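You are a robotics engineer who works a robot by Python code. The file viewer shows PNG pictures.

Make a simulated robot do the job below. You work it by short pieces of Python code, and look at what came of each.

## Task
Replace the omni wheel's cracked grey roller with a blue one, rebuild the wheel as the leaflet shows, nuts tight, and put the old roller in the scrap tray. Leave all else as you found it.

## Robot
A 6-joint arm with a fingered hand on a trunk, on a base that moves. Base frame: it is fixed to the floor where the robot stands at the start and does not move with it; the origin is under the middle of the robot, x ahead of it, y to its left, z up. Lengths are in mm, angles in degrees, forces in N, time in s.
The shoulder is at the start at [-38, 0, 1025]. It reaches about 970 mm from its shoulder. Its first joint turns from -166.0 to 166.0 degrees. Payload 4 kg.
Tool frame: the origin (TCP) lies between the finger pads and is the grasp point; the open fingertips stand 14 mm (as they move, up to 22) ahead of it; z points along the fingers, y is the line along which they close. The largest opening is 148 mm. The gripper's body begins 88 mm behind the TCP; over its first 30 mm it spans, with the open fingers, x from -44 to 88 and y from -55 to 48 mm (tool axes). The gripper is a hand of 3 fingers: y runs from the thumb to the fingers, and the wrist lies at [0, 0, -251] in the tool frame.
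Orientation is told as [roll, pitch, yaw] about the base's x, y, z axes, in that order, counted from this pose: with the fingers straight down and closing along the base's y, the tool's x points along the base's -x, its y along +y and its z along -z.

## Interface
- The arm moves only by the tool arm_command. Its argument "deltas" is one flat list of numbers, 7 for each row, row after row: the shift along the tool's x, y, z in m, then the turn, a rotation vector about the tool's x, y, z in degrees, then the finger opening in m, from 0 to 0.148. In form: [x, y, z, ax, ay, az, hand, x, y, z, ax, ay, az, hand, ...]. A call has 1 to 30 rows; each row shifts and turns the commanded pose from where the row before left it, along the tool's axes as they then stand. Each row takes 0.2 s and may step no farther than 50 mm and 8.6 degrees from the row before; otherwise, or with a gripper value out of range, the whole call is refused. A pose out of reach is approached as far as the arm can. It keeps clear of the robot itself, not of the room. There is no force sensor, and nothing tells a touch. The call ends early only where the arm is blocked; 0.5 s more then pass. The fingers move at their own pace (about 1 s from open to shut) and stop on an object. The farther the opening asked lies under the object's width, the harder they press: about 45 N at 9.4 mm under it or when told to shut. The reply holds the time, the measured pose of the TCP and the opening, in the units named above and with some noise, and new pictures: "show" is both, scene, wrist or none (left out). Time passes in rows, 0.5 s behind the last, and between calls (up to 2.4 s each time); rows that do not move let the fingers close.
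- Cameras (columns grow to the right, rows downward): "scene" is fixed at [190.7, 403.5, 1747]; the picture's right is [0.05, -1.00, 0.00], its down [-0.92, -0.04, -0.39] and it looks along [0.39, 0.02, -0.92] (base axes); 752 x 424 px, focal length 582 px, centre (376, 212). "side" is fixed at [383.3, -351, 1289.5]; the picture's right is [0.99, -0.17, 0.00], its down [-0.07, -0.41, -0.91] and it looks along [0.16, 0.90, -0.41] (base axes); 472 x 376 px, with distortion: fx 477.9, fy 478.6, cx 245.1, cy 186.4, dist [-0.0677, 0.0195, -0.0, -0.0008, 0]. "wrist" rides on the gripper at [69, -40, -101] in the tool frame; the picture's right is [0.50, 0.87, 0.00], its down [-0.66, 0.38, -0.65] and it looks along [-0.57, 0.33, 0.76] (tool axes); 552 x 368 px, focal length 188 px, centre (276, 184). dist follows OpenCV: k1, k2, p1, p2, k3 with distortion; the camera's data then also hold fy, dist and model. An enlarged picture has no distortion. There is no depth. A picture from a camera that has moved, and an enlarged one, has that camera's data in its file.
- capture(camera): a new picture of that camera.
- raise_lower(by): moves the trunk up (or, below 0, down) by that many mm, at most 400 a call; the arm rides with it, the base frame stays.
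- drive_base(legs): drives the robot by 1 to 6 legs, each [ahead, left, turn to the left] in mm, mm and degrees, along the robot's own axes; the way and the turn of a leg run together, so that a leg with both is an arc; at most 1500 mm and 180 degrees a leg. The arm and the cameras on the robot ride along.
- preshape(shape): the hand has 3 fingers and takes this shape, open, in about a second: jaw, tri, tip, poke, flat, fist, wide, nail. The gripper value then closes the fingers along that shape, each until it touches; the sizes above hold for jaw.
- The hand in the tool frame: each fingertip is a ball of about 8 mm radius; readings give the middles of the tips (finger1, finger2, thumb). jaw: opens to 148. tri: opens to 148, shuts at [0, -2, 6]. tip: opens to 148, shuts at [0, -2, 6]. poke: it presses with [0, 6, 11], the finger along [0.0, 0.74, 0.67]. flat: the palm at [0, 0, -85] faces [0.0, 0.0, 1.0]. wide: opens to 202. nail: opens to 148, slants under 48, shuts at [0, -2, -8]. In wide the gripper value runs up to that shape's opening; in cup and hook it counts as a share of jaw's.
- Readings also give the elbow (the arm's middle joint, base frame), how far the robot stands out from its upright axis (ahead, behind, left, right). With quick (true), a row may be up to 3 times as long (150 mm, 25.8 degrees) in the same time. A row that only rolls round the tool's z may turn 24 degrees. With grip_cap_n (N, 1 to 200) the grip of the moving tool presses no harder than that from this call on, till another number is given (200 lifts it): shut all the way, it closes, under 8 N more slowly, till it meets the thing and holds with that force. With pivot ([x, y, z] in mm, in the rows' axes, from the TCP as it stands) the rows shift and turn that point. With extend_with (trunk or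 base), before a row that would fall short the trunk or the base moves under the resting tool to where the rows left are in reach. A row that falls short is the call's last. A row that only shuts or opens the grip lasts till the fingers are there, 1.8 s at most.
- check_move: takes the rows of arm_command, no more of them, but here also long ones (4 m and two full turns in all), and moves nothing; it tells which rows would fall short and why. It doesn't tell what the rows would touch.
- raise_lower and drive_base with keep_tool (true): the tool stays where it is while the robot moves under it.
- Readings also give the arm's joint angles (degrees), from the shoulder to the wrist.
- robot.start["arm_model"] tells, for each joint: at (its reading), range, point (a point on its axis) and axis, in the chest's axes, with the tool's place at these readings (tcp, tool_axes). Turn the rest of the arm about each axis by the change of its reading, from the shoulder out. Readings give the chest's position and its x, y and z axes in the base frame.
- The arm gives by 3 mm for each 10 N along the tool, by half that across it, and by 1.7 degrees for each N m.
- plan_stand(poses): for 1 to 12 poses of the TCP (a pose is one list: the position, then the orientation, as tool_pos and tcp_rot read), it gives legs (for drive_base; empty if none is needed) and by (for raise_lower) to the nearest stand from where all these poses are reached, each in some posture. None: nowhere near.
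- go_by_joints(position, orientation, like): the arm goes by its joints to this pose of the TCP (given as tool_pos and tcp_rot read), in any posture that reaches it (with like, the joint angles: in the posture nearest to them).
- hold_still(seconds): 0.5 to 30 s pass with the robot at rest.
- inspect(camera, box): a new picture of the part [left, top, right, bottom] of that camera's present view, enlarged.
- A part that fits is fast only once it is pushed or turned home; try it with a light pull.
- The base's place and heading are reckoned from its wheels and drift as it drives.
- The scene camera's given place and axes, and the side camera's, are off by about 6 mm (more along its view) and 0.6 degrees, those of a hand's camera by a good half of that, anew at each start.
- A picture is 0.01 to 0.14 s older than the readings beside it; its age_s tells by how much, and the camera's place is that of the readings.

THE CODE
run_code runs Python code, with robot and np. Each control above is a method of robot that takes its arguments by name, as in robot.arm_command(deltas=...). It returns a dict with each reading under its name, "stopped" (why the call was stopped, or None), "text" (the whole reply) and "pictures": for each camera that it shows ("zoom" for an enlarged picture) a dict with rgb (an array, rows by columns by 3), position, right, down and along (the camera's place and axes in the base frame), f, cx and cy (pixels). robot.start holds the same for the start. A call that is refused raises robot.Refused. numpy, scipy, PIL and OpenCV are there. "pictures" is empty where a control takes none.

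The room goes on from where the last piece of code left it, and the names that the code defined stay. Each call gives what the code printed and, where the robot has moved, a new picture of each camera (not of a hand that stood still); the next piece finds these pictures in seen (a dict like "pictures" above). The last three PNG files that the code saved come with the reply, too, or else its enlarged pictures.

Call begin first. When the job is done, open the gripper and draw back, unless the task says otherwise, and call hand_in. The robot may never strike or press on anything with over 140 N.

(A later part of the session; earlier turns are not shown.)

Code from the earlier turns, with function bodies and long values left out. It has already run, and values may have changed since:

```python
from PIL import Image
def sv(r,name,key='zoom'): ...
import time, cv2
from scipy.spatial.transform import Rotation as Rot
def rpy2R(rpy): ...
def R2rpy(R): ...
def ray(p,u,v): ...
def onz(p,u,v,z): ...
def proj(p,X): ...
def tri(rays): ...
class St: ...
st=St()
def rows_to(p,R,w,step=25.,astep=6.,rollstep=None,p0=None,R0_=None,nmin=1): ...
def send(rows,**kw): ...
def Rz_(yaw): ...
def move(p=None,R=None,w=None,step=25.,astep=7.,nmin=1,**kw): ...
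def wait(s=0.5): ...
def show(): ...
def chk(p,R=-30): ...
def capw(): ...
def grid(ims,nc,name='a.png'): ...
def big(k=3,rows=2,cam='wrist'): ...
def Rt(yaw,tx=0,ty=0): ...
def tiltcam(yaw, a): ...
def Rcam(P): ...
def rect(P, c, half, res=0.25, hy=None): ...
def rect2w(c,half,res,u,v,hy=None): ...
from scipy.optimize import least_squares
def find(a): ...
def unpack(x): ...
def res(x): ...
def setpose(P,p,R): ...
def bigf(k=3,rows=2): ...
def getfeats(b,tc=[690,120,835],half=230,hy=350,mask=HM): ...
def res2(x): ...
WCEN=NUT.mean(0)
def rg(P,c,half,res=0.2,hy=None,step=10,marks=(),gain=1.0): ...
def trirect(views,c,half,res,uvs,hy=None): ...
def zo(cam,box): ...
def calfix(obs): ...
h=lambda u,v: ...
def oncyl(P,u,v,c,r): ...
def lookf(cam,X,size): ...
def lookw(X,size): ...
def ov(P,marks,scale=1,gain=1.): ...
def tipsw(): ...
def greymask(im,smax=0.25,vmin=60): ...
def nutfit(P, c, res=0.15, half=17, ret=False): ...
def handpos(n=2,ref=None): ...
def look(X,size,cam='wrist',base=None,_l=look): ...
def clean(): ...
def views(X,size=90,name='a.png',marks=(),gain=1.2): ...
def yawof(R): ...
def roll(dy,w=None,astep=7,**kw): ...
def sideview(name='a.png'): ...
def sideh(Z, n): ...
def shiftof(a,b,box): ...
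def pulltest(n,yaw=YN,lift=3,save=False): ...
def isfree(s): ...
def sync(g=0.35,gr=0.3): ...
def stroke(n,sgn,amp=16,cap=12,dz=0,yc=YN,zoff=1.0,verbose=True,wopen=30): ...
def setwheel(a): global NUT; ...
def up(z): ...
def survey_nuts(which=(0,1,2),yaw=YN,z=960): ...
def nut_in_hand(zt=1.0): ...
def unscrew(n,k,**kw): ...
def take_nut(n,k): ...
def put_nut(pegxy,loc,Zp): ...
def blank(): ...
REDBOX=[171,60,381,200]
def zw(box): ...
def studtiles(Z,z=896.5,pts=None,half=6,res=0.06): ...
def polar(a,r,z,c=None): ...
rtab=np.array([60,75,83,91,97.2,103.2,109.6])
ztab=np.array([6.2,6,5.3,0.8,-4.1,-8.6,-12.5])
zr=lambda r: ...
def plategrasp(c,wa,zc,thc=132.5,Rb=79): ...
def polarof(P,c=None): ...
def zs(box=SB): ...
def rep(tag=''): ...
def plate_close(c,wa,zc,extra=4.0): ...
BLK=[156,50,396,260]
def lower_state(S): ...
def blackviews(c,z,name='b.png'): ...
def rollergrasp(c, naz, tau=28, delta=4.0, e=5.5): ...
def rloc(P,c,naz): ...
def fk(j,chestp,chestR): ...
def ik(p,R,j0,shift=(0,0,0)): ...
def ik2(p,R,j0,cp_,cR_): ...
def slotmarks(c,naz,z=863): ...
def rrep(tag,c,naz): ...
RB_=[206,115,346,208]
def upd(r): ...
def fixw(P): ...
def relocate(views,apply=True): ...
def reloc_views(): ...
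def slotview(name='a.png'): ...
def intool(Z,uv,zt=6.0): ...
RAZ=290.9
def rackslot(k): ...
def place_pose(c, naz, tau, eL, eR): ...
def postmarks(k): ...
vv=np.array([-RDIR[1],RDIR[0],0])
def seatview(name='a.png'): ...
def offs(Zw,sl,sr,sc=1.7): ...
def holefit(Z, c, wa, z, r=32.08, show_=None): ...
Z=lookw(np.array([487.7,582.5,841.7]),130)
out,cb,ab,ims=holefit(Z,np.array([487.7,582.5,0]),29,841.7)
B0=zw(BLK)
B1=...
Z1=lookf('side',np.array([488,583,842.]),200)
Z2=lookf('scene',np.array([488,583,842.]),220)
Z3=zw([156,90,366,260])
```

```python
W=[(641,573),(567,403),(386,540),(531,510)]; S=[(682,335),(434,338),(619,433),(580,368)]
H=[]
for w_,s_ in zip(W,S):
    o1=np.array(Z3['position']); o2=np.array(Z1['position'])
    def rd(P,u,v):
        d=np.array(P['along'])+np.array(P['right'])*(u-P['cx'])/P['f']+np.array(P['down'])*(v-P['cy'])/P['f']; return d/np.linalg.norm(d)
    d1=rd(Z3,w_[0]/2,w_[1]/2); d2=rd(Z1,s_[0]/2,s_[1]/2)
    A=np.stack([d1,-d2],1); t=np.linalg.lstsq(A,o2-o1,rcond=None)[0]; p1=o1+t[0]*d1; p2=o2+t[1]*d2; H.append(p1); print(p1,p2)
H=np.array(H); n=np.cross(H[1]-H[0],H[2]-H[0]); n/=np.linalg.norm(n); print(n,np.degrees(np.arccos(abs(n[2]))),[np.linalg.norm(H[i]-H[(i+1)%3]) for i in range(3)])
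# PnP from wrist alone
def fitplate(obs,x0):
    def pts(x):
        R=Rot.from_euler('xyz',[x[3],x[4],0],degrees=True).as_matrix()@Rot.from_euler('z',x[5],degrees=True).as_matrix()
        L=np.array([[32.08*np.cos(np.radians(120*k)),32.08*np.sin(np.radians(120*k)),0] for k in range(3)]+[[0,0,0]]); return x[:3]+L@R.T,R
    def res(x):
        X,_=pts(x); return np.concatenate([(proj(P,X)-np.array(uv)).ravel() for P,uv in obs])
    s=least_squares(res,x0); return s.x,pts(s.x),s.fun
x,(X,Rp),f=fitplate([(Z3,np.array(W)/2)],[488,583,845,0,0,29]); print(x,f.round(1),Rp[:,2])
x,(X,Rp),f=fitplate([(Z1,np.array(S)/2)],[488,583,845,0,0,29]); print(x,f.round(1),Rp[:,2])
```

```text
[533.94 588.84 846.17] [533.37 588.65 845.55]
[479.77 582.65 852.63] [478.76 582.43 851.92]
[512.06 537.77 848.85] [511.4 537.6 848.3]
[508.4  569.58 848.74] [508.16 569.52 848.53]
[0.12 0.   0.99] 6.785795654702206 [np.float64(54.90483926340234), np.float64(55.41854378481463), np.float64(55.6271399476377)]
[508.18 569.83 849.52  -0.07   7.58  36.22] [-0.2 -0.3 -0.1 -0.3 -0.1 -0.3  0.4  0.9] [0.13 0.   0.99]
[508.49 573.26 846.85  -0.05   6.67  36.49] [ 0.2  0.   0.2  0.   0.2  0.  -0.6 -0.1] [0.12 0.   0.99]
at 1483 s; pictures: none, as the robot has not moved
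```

```python
piv=np.array([577,570,820.])
for k in range(3):
    Q=Rot.from_euler('y',-2.3,degrees=True).as_matrix()
    move(piv+Q@(st.cp-piv)+[0,0,0.7],Q@st.cR)
    rep()
Z1=lookf('side',np.array([505,572,842.]),200)
Image.fromarray(cv2.resize(np.clip(Z1['rgb']*1.4,0,255).astype(np.uint8),None,fx=2,fy=2,interpolation=cv2.INTER_CUBIC)).save('a.png')
print(tipsw())
```

```text
w 13.3 e [0.71 0.16 0.64] [ 0.08 -0.12  0.18] tips [224.14  12.4  860.43 131.01  13.38 852.69 163.65  21.66 851.01] [20.63  8.38  5.7 ]
 w 0.1 e [ 0.44  0.36 11.46] [ 0.34 -0.22 -0.05] tips [162.97  10.6  858.3  101.87  12.92 850.9  156.93  21.74 851.19] [11.42 16.05  2.73]
 w 0.1 e [ 0.53 -2.34 13.03] [ 0.16 -0.21 -0.04] tips [190.38  10.05 856.78 118.45  13.56 850.63 162.13  21.12 850.38] [13.79 13.37  1.84]
[[477.84 581.41 856.78]
 [481.27 595.14 850.63]
 [467.63 589.7  850.38]]
at 1486 s; pictures: scene, wrist, side, a.png
```

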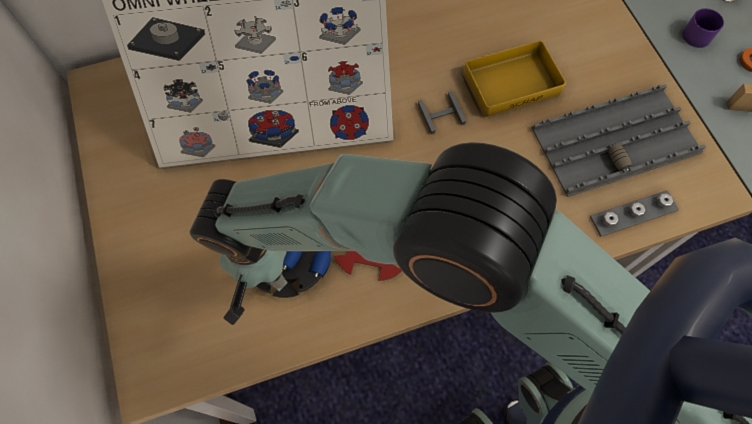

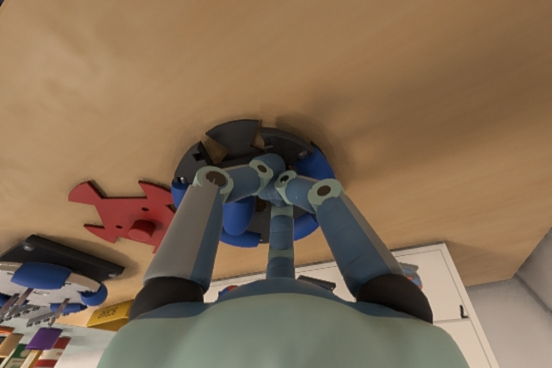

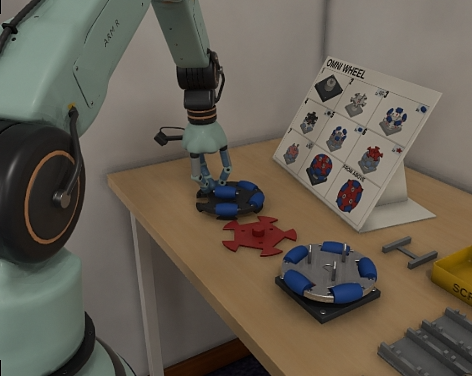

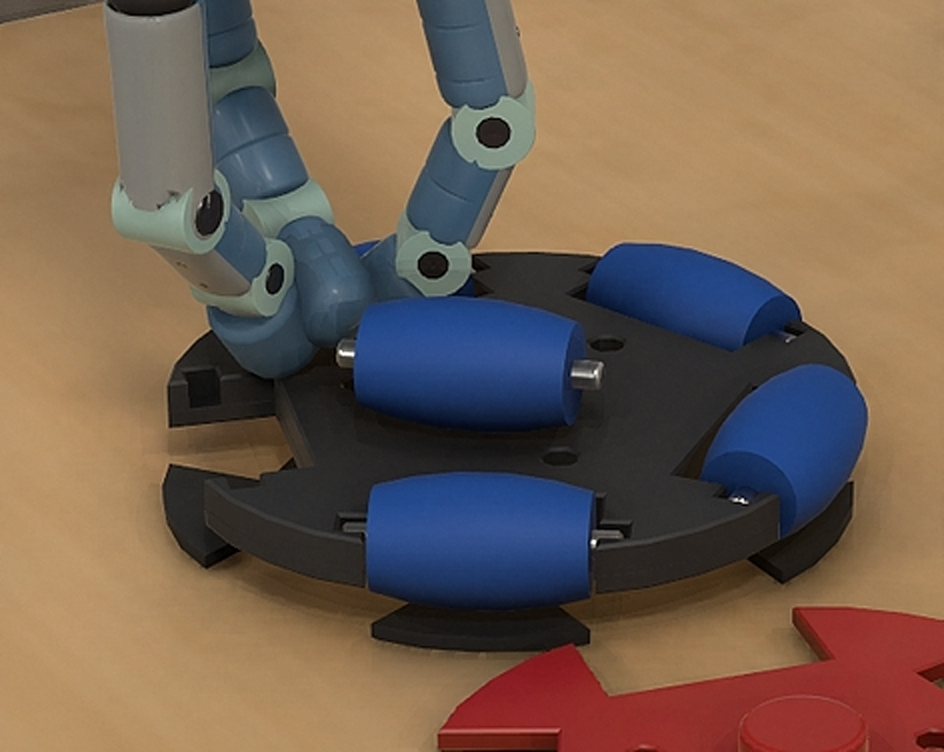

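```python
move(st.cp+[0,0,12],step=4); rep()
move(st.cp+[0,0,6],step=2); rep()
Z1=lookf('side',np.array([505,572,842.]),200)
Image.fromarray(cv2.resize(np.clip(Z1['rgb']*1.4,0,255).astype(np.uint8),None,fx=2,fy=2,interpolation=cv2.INTER_CUBIC)).save('a.png')
Z3=zw([156,90,366,260])
Image.fromarray(cv2.resize(np.clip(Z3['rgb']*1.6,0,255).astype(np.uint8),None,fx=2,fy=2,interpolation=cv2.INTER_CUBIC)).save('c.png')
print(tipsw())
```

```text
w 0.1 e [-0.17  0.36  2.73] [-0.07 -0.02  0.16] tips [206.45  14.39 864.32 125.74  19.82 853.12 147.93  21.9  851.3 ] [18.7   9.96  1.62]
 w 0.1 e [-0.37 -0.14  0.43] [-0.07 -0.02  0.16] tips [208.15  11.94 868.23 133.33  21.83 856.   152.38  22.89 853.63] [18.78  7.62  0.32]
[[477.2  577.59 868.23]
 [472.75 599.1  856.  ]
 [467.45 593.83 853.63]]
at 1488 s; pictures: scene, wrist, side, a.png, c.png
```

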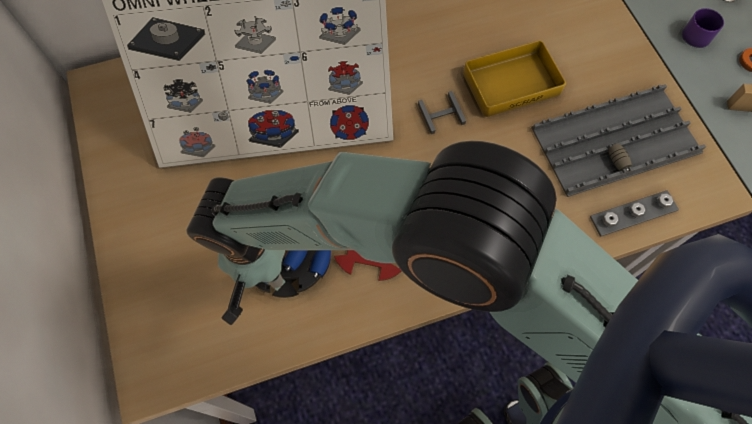

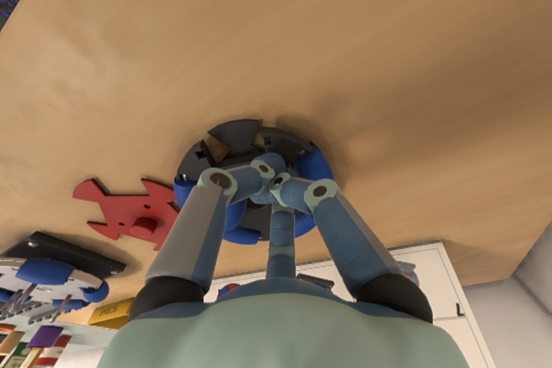

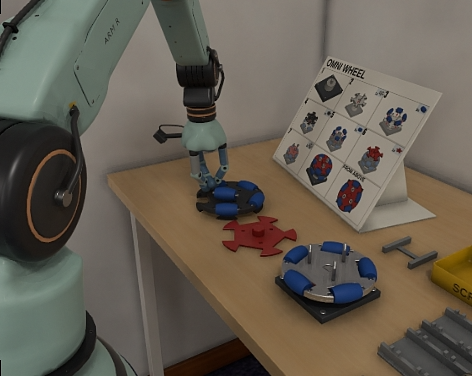

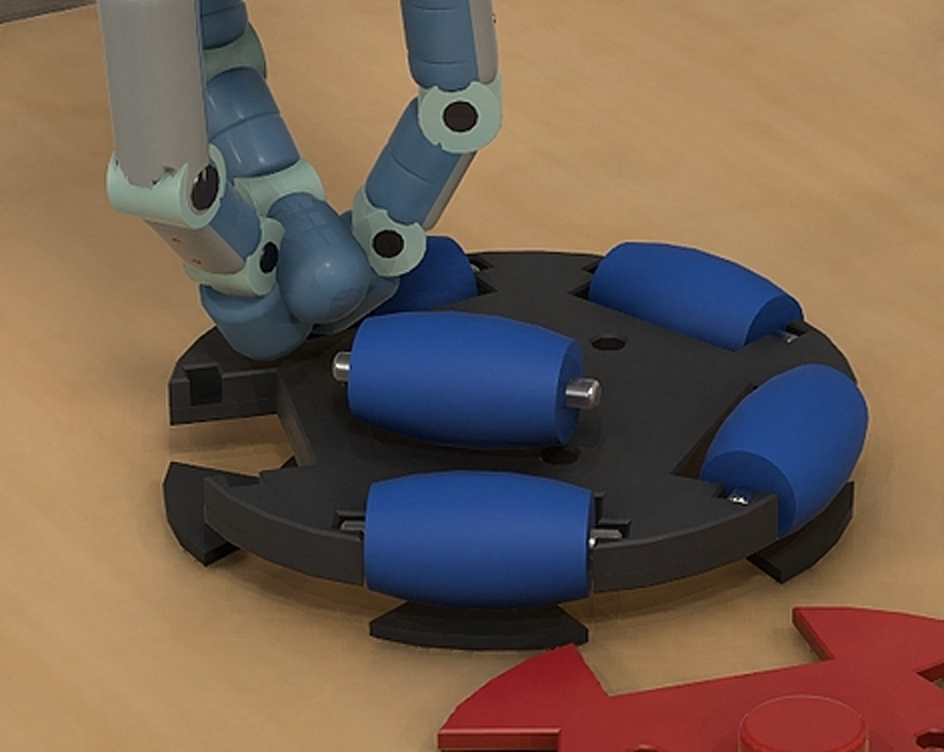

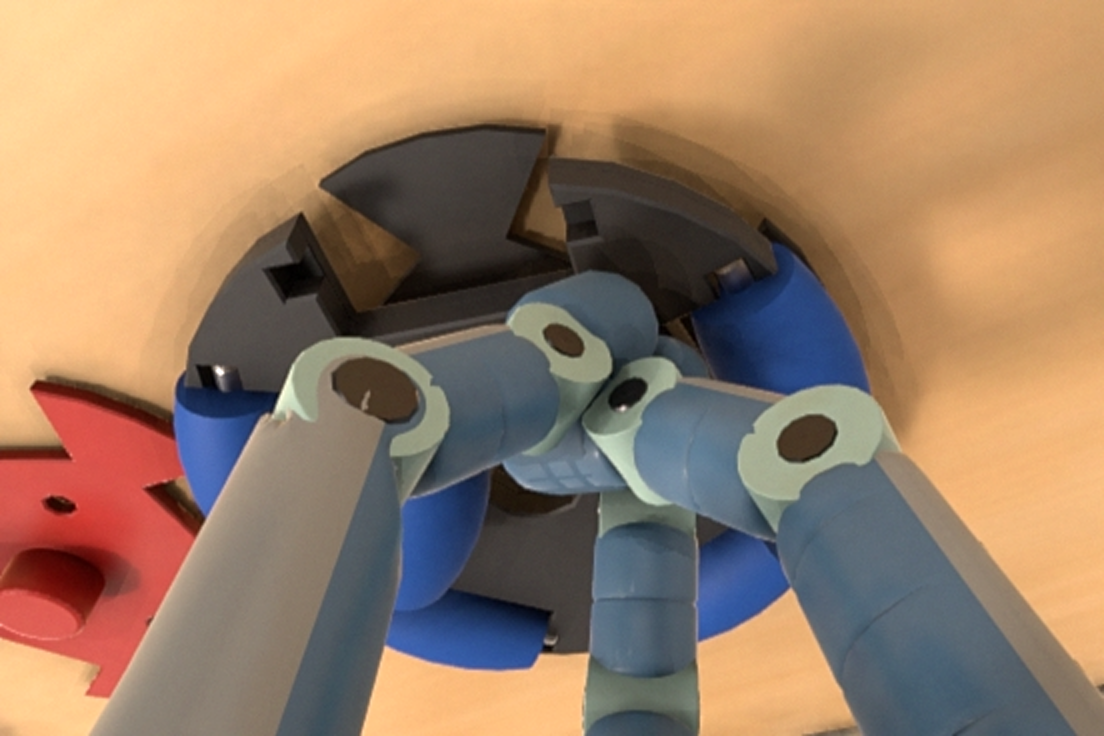

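```python
move(st.cp+[0,0,12],step=3)
move(st.cp+[0,0,50],step=12)
move(w=150); 
r=robot.preshape(shape='jaw'); upd(r); st.cw=148
wait(1.0); print(st.tips, st.p)
Z1=lookf('side',np.array([505,572,842.]),200)
Image.fromarray(cv2.resize(np.clip(Z1['rgb']*1.4,0,255).astype(np.uint8),None,fx=2,fy=2,interpolation=cv2.INTER_CUBIC)).save('a.png')
Z3=lookw(np.array([505,572,842.]),220)
Image.fromarray(rg(Z3,[505,572,842],95,0.2,gain=1.6)).save('b.png')
```

```text
[[ 71.7  40.7   5.7]
 [-71.7  40.9   6.2]
 [  0.6 -82.7   5.9]] [468.31 594.7  922.43]
at 1494 s; pictures: scene, wrist, side, a.png, b.png
```

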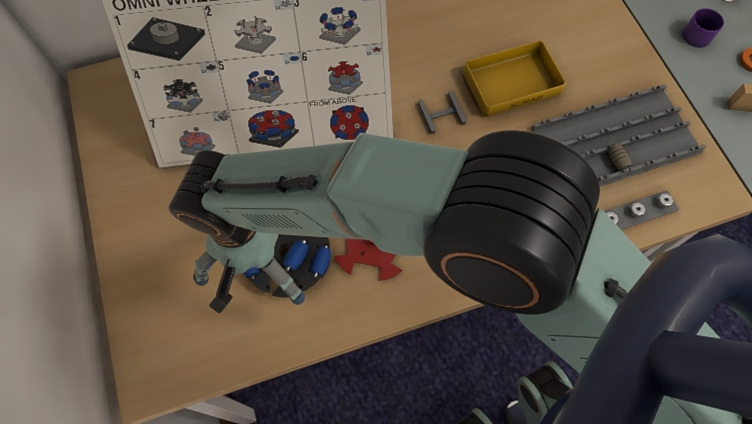

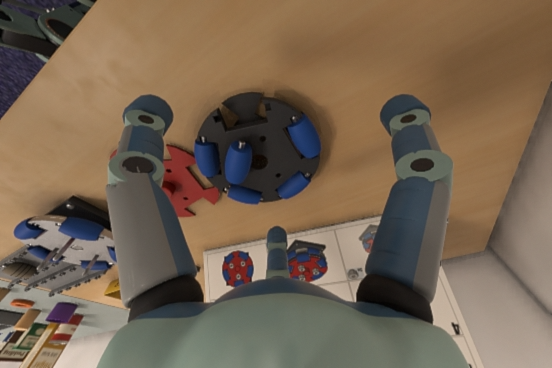

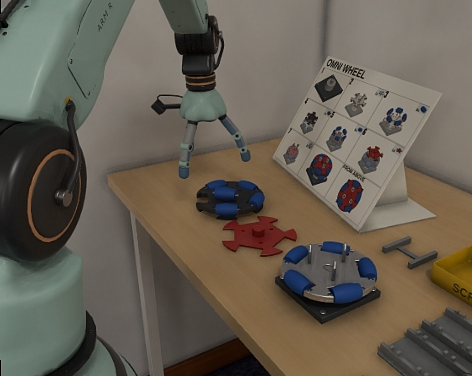

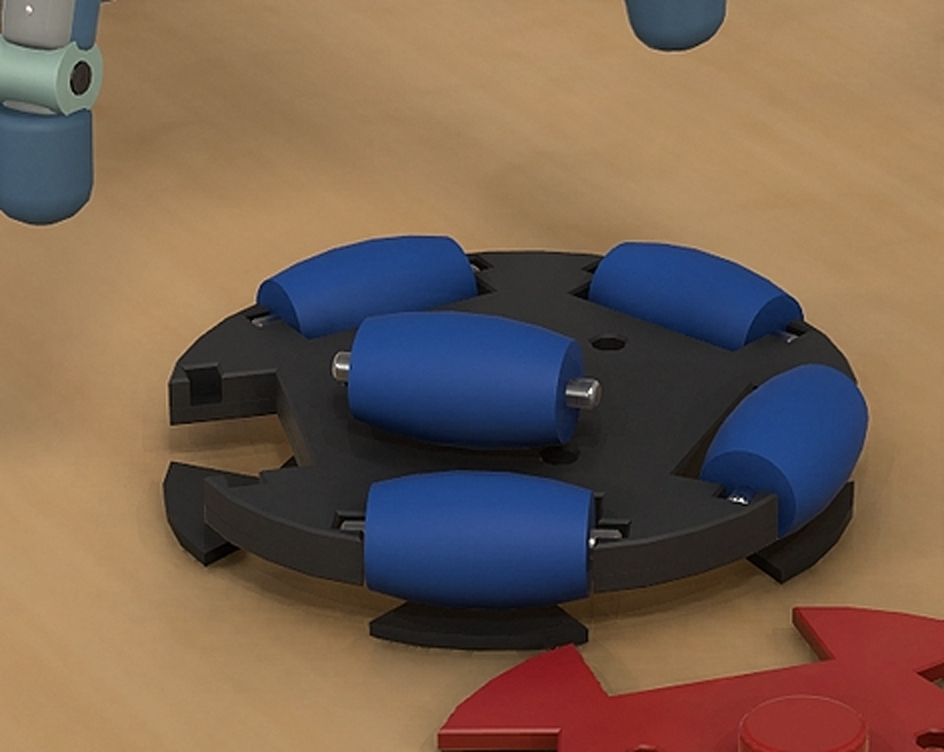

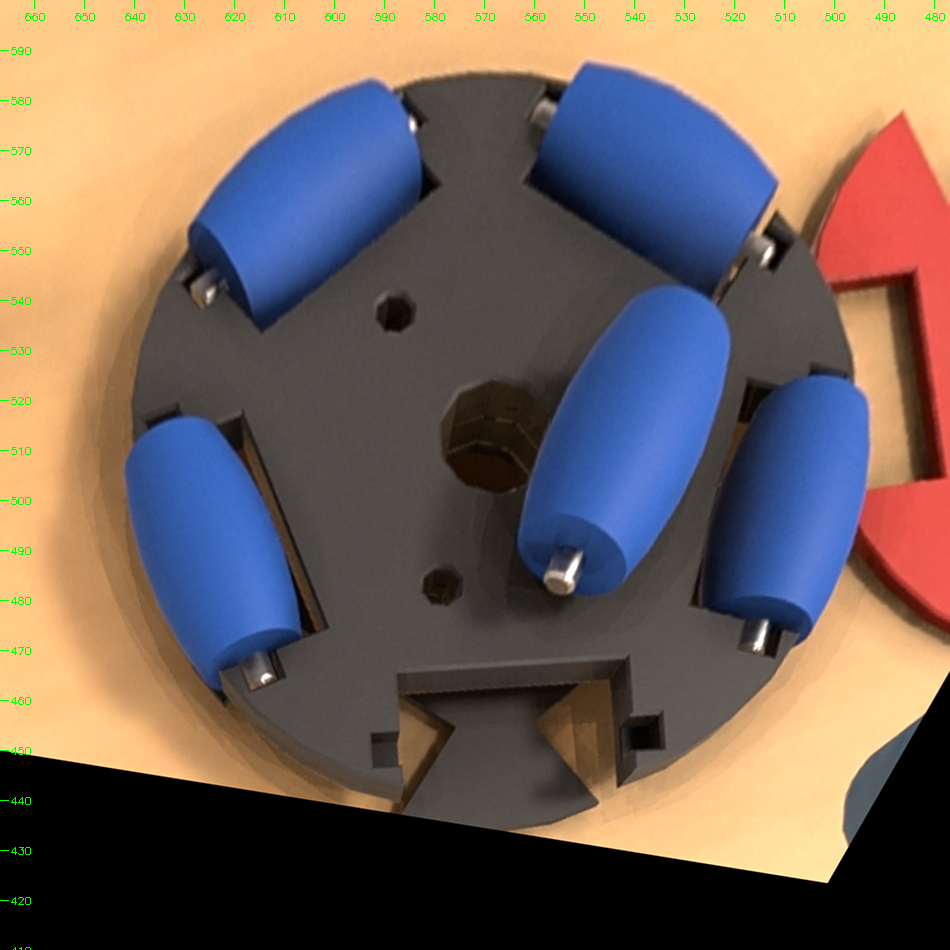

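```python
print(rtab,ztab)
Zr=lookw(np.array([505,548,855.]),90); Zs=lookf('side',np.array([505,548,855.]),90)
Image.fromarray(ov(Zr,[],2,1.4)).save('a.png'); Image.fromarray(ov(Zs,[],2,1.4)).save('b.png')
print(st.j, [ (j['range']) for j in robot.start['arm_model']['joints']] if 'joints' in robot.start['arm_model'] else robot.start['arm_model'])
```

```text
[ 60.   75.   83.   91.   97.2 103.2 109.6] [  6.2   6.    5.3   0.8  -4.1  -8.6 -12.5]
[-33.7, 37.4, 0.0, 84.9, -8.1, 49.9, 21.1] {'at': [-20.27, 2.44, 0.0, 96.74, -3.95, 70.71, -68.75], 'range': [[-164.0, 164.0], [-84.0, 118.0], [0.0, 0.0], [2.0, 147.0], [-164.0, 164.0], [-115.0, 115.0], [-172.0, 172.0]], 'point': [[30.0, 0.0, -167.5], [30.0, 0.0, 0.0], [34.5, 1.7, 112.2], [80.6, 18.7, 372.4], [188.7, 58.6, 392.3], [406.3, 139.0, 354.8], [419.4, 139.0, 286.1]], 'axis': [[0.0, 0.0, -1.0], [-0.3465, 0.9381, 0.0], [0.0, 0.0, 0.0], [-0.3465, 0.9381, 0.0], [0.926, 0.342, -0.1596], [-0.356, 0.932, -0.068], [0.1875, 0.0, -0.9823]], 'slides': [False, False, False, False, False, False, False], 'tcp': [453.3, 139.0, 108.6], 'tool_axes': [[-0.9823, 0.0, -0.1875], [0.0, 1.0, -0.0001], [0.1875, 0.0, -0.9823]]}
at 1494 s; pictures: a.png, b.png
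```

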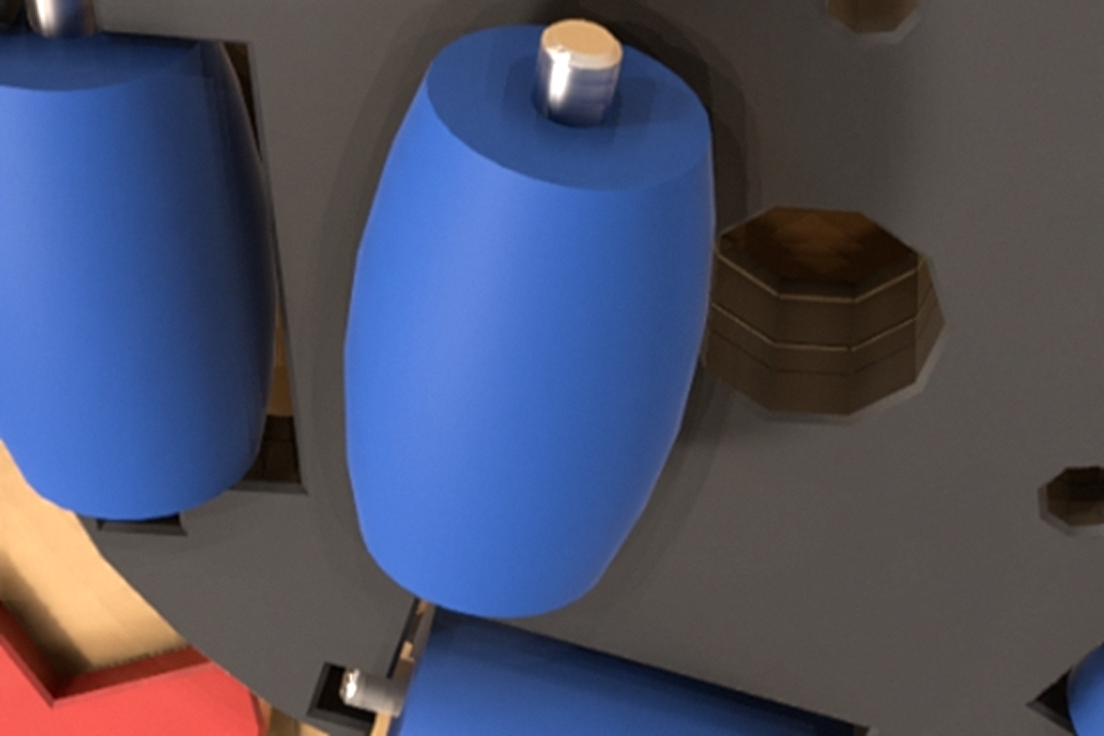

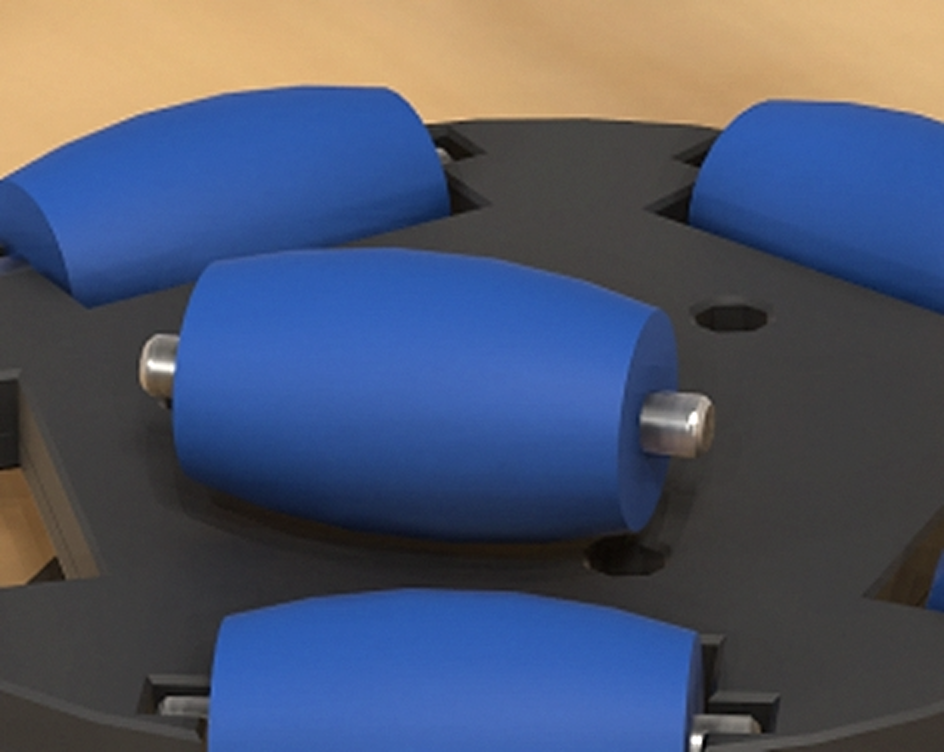

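```python
XL,e_=tri([ray(Zr,583/2,43/2),ray(Zs,150/2,365/2)]); print(XL,e_)
XL2=onz(Zr,583/2,43/2,855.8); print(XL2, onz(Zs,150/2,365/2,855.8), onz(Zs,703/2,426/2,855.8))
# fit barrel silhouette in wrist view: width midpoints
m1=onz(Zr,(428+712)/4,(85+130)/4,855.8); m2=onz(Zr,(362+608)/4,(535+570)/4,855.8); print(m1,m2,np.degrees(np.arctan2(*(m2-m1)[1::-1])))
dL=(m2-m1)/np.linalg.norm(m2-m1); LC=XL2+dL*28; print(LC)
la=np.degrees(np.arctan2(dL[1],dL[0]))
for naz,tau in ((la+90,12),(la+90,0),(la+270,0),(la+270,-10)):
    p,R,_=rollergrasp(LC,naz,tau,1.0,5.3); print(naz,tau,chk(p,R))
USLOT=polar(22.8+144,61.1,881.3,WCEN)
for tau in (20,25,30):
    p,R,_=rollergrasp(USLOT,166.8,tau,0,5); print('slot',tau,chk(p,R))
for yaw in (33.5,-86.5): print(yaw,chk([505,567,841],yaw),chk([609,239,884],yaw-16.7))
Image.fromarray(ov(Zr,[XL2,(*LC,14),(*(LC+dL*22),10.5),(*(LC-dL*22),10.5)],2,1.4)).save('a.png')
```

```text
[475.84 558.43 853.75] [np.float64(0.8666640666011407), np.float64(0.8666640666010298)]
[475.7  558.96 855.8 ] [474.49 553.21 855.8 ] [524.35 531.03 855.8 ]
[480.86 556.51 855.8 ] [522.83 537.02 855.8 ] -24.906079880678284
[501.09 547.17 855.8 ]
65.09392011932171 12 every row is in reach
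65.09392011932171 0 every row is in reach
245.09392011932172 0 every row is in reach
245.09392011932172 -10 every row is in reach
slot 20 every row is in reach
slot 25 every row is in reach
slot 30 every row is in reach
33.5 every row is in reach every row is in reach
-86.5 every row is in reach every row is in reach
at 1494 s; pictures: scene, wrist, side, a.png
```

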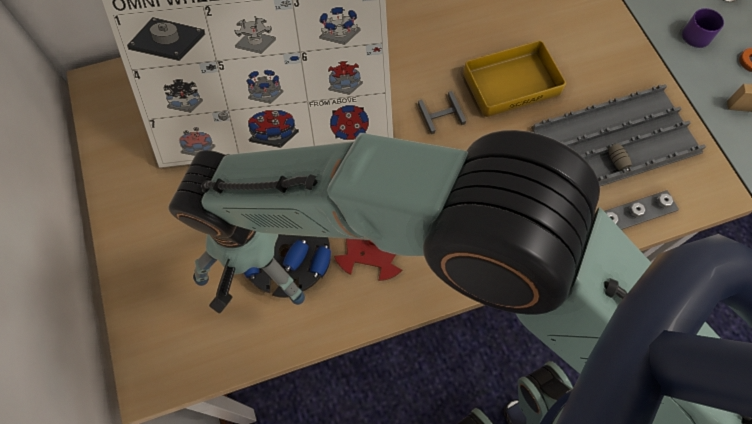

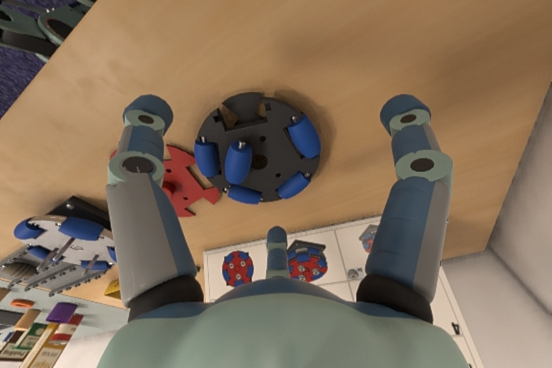

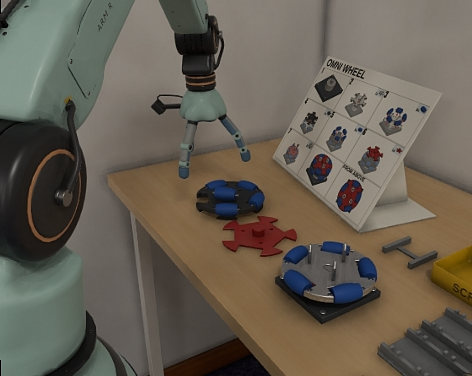

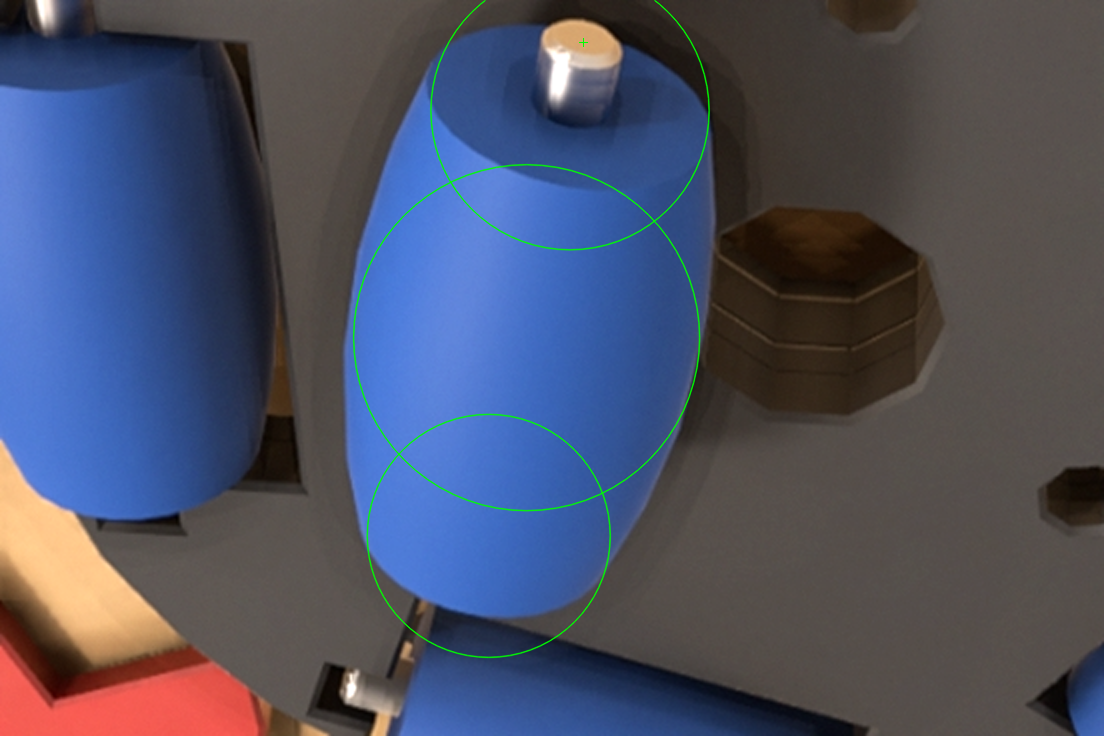

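```python
LC[2]=856.2; LAZ=la+90
gp,gR,inh=rollergrasp(LC,LAZ,7,1.5,5.3)
move(gp-gR[:,2]*55,gR,w=49,step=15,astep=8,grip_cap_n=5); wait(.5); sync(); move(gp-gR[:,2]*22,gR,step=10); wait(.5); sync(); 
Zw_=lookw(LC,100); A=lookf('side',LC,100)
mk=[(*LC,14.4),(*(LC+dL*22),10.6),(*(LC-dL*22),10.6),LC+dL*28,LC-dL*28]
grid([ov(Zw_,mk,1.5,1.4),ov(A,[],1.5,1.4)],2,'a.png'); rrep('hover',LC,LAZ); print(st.j)
```

```text
hover w 50.4 e [0.33 0.48 0.72] [ 0.03 -0.03  0.12] tips [ 27.77 -18.18  26.58  -0.28  30.16  20.62 -29.3  -18.15  26.72] [32.55 31.98 33.6 ]
[-27.8, 41.4, 0.0, 83.5, -5.1, 55.0, -60.7]
at 1498 s; pictures: scene, wrist, side, a.png
```

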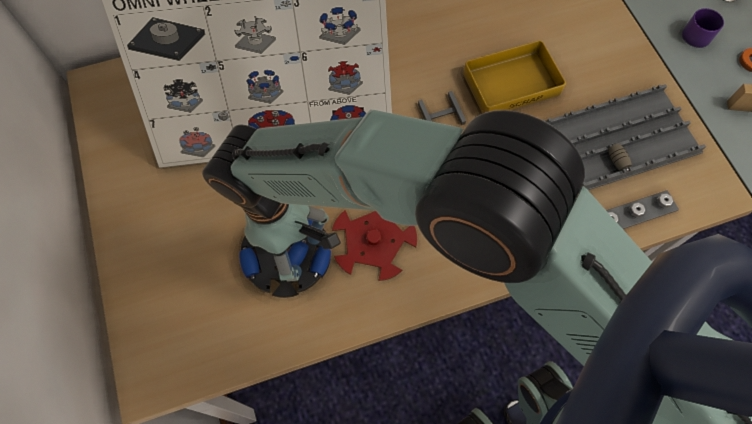

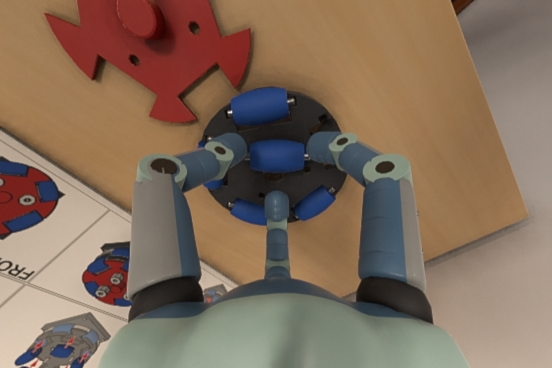

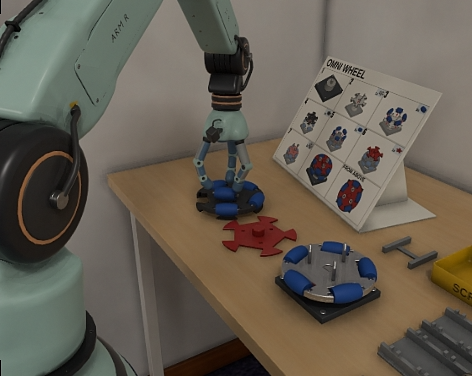

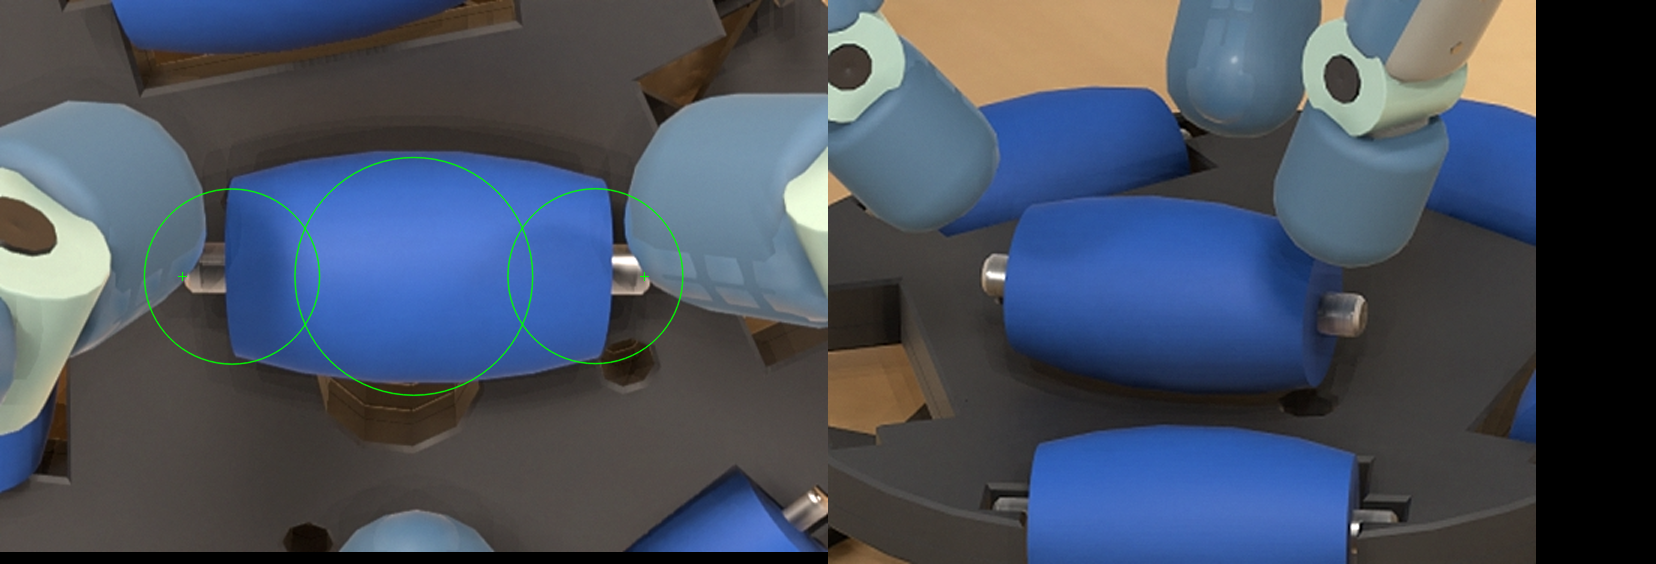

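```python
nL=np.array([np.cos(np.radians(LAZ)),np.sin(np.radians(LAZ)),0])
LC=LC-nL*1.0-dL*0.5
gp,gR,inh=rollergrasp(LC,LAZ,7,1.2,5.3)
move(gp,gR,step=6); wait(.5); sync(.3); move(gp,gR); rrep('at',LC,LAZ)
for cap in (1,3,5):
    move(w=0,grip_cap_n=cap); wait(.5); rrep(cap,LC,LAZ)
R0_=zw(RB_)
move(st.cp+[0,0,3]); R1_=zw(RB_); rrep('up3',LC,LAZ)
grid([ov(R0_,[],1.4,1.3),ov(R1_,[],1.4,1.3)],2,'a.png'); print(RB_)
Image.fromarray(ov(lookf('side',LC,100),[],1.5,1.4)).save('b.png')
```

```text
at w 50.4 e [ 0.52 -0.41  0.74] [ 0.04 -0.04  0.17] tips [ 27.27 -21.92   4.08  -0.77  26.41  -1.88 -29.8  -21.89   4.22] [32.55 31.98 33.6 ]
1 w 34.1 e [0.52 0.19 0.24] [ 0.04 -0.04  0.17] tips [ 20.46 -16.92   3.15  -0.82  20.58  -0.9  -21.74 -16.81   3.97] [24.19 25.47 24.6 ]
3 w 34.4 e [ 0.52  0.09 -0.06] [ 0.04 -0.04  0.17] tips [ 19.88 -17.07   2.96  -0.91  19.74  -1.41 -22.07 -17.     5.19] [23.77 24.75 25.  ]
5 w 35.0 e [ 0.52  0.19 -0.06] [ 0.04 -0.04  0.17] tips [ 20.07 -15.48   4.08   0.38  20.69  -1.22 -21.03 -16.55   4.34] [23.22 25.59 23.9 ]
up3 w 34.9 e [-1.28  0.3   0.64] [ 0.04 -0.04  0.17] tips [ 21.75 -16.15   7.78   2.06  20.02   2.48 -19.35 -17.22   8.04] [23.22 25.59 23.9 ]
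[206, 115, 346, 208]
at 1505 s; pictures: scene, wrist, side, a.png, b.png
```

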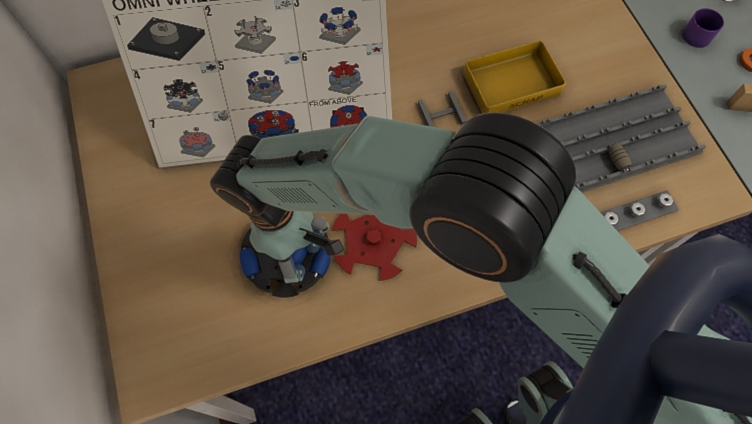

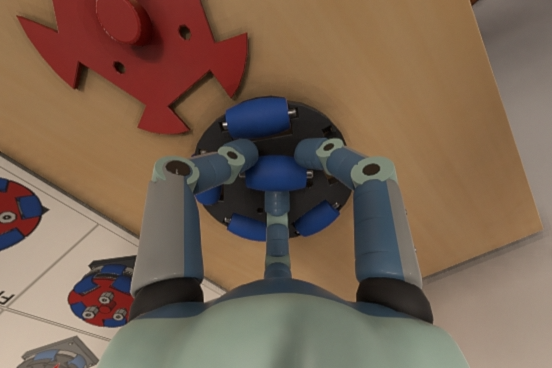

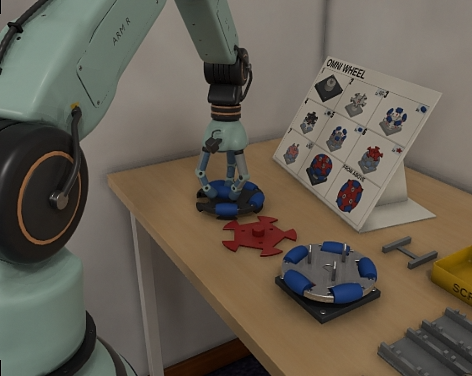

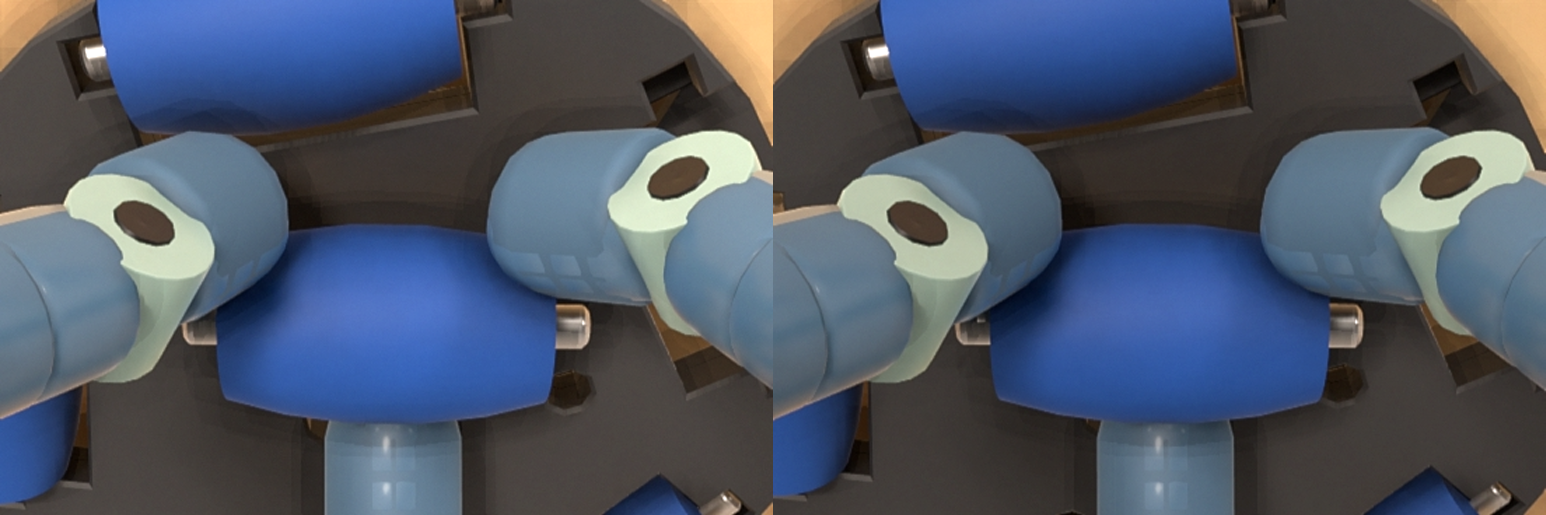

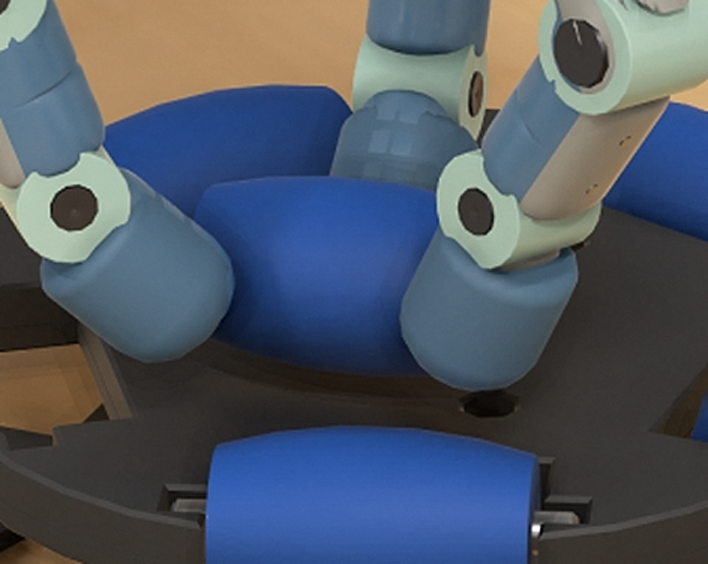

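```python
eL=intool(R1_,(183/1.4,327/1.4),7.2); eR=intool(R1_,(590/1.4,327/1.4),7.2); print(eL,eR,np.linalg.norm(eR-eL))
move(st.cp+[0,0,25],step=8); move([st.cp[0],st.cp[1],955],step=15)
c1=rackslot(1); pp,pR=place_pose(c1,RAZ,17,eL,eR)
mid=np.array([590,300,960.])
move(mid,Rz_(-30),step=18,astep=6)
hov=pp-pR[:,2]*0+[0,0,110]
print(chk(hov,pR))
move(hov,pR,step=18,astep=6); 
move(pp+[0,0,25],pR,step=15); wait(.5); sync(); move(pp+[0,0,14],pR,step=6); wait(.5); sync(); move(pp+[0,0,14],pR)
Zw_=zw(RB_); A=lookf('side',c1+[0,0,8],90)
grid([ov(Zw_,postmarks(1),1.6,1.3),ov(A,postmarks(1),1.6,1.3)],2,'a.png'); rrep('hov',c1,RAZ); print(st.j)
```

```text
[-19.3  -22.18   7.2 ] [ 8.72 26.99  7.2 ] 56.59280616518741
every row is in reach
hov w 34.2 e [ 0.3  -0.26 -0.44] [0.25 0.34 0.07] tips [ 21.29 -15.97  19.47   1.64  18.75   9.54 -19.97 -15.98  21.12] [23.6  24.61 23.9 ]
[39.1, 33.4, 0.0, 109.8, 30.5, 43.1, -21.7]
at 1518 s; pictures: scene, wrist, side, a.png
```

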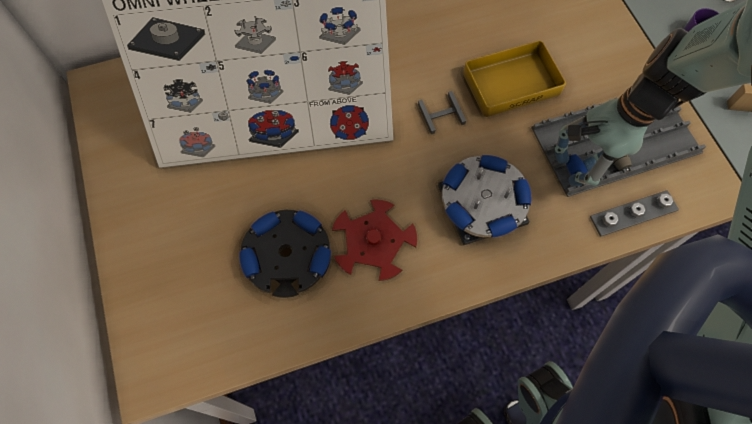

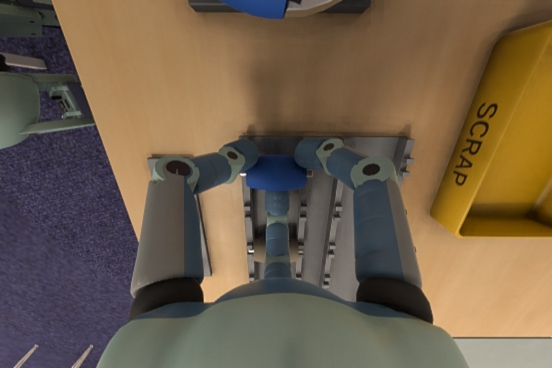

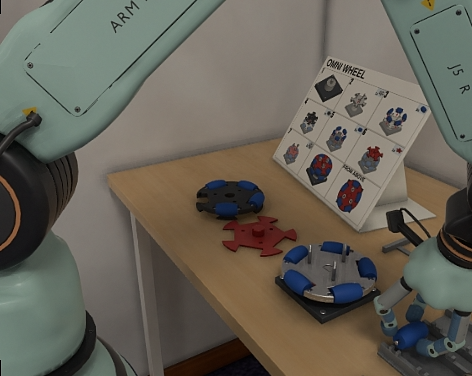

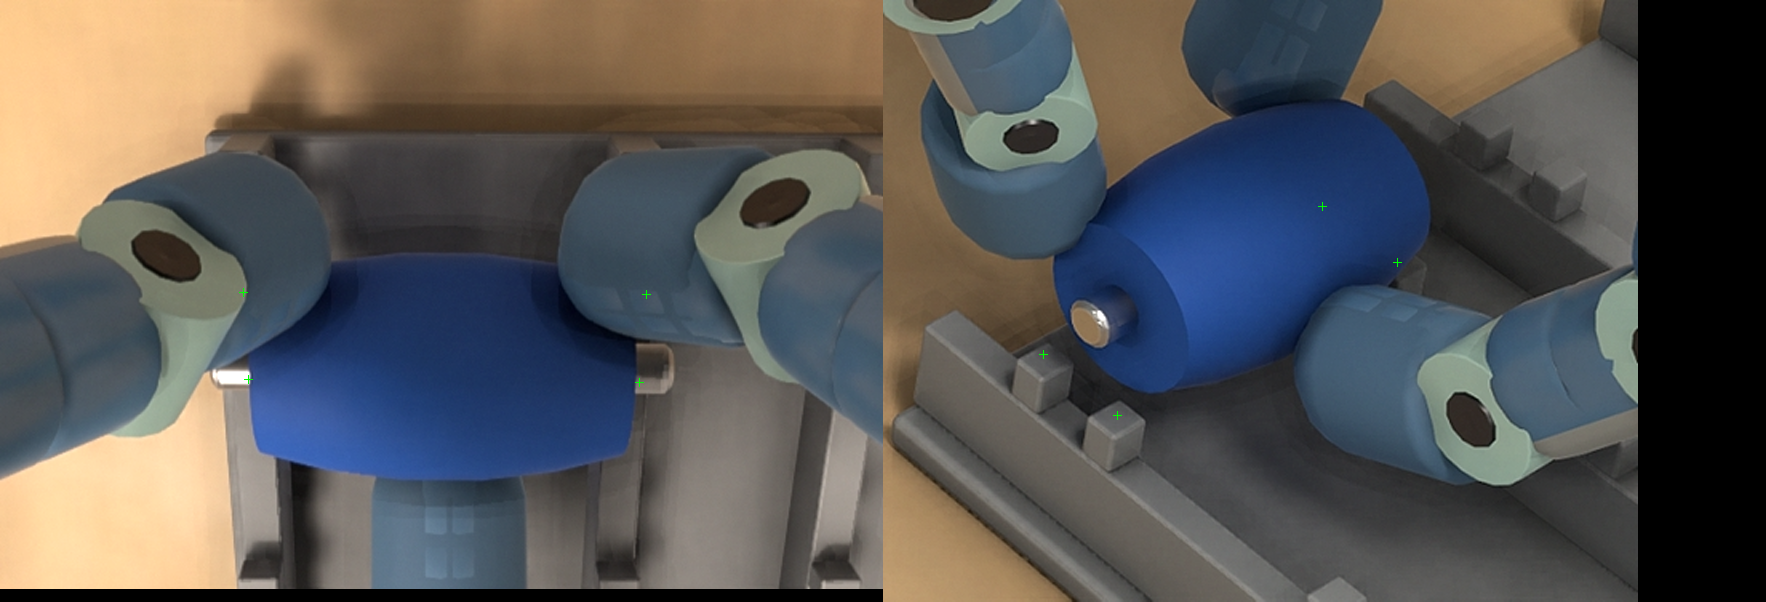

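```python
ims=[]
for dz in (6,1.0):
    move(pp+[0,0,dz]-vv*0.3,pR,step=3); wait(.5); rrep(dz,c1,RAZ)
    Zw_=zw(RB_); A=lookf('side',c1+[0,0,5],90); ims+= [ov(Zw_,[],1.3,1.3),ov(A,postmarks(1),1.3,1.3)]
grid(ims,2,'a.png')
```

```text
6 w 33.6 e [ 0.28 -0.35 -0.14] [0.25 0.34 0.07] tips [ 20.94 -15.89  11.77   0.96  17.89   0.99 -21.69 -16.58  12.7 ] [23.6  23.96 25.3 ]
1.0 w 33.4 e [1.98 0.35 0.26] [0.25 0.34 0.07] tips [ 22.78 -15.94   7.17   2.8   17.84  -3.61 -19.85 -16.62   8.1 ] [23.6  23.96 25.3 ]
at 1520 s; pictures: scene, wrist, side, a.png
```

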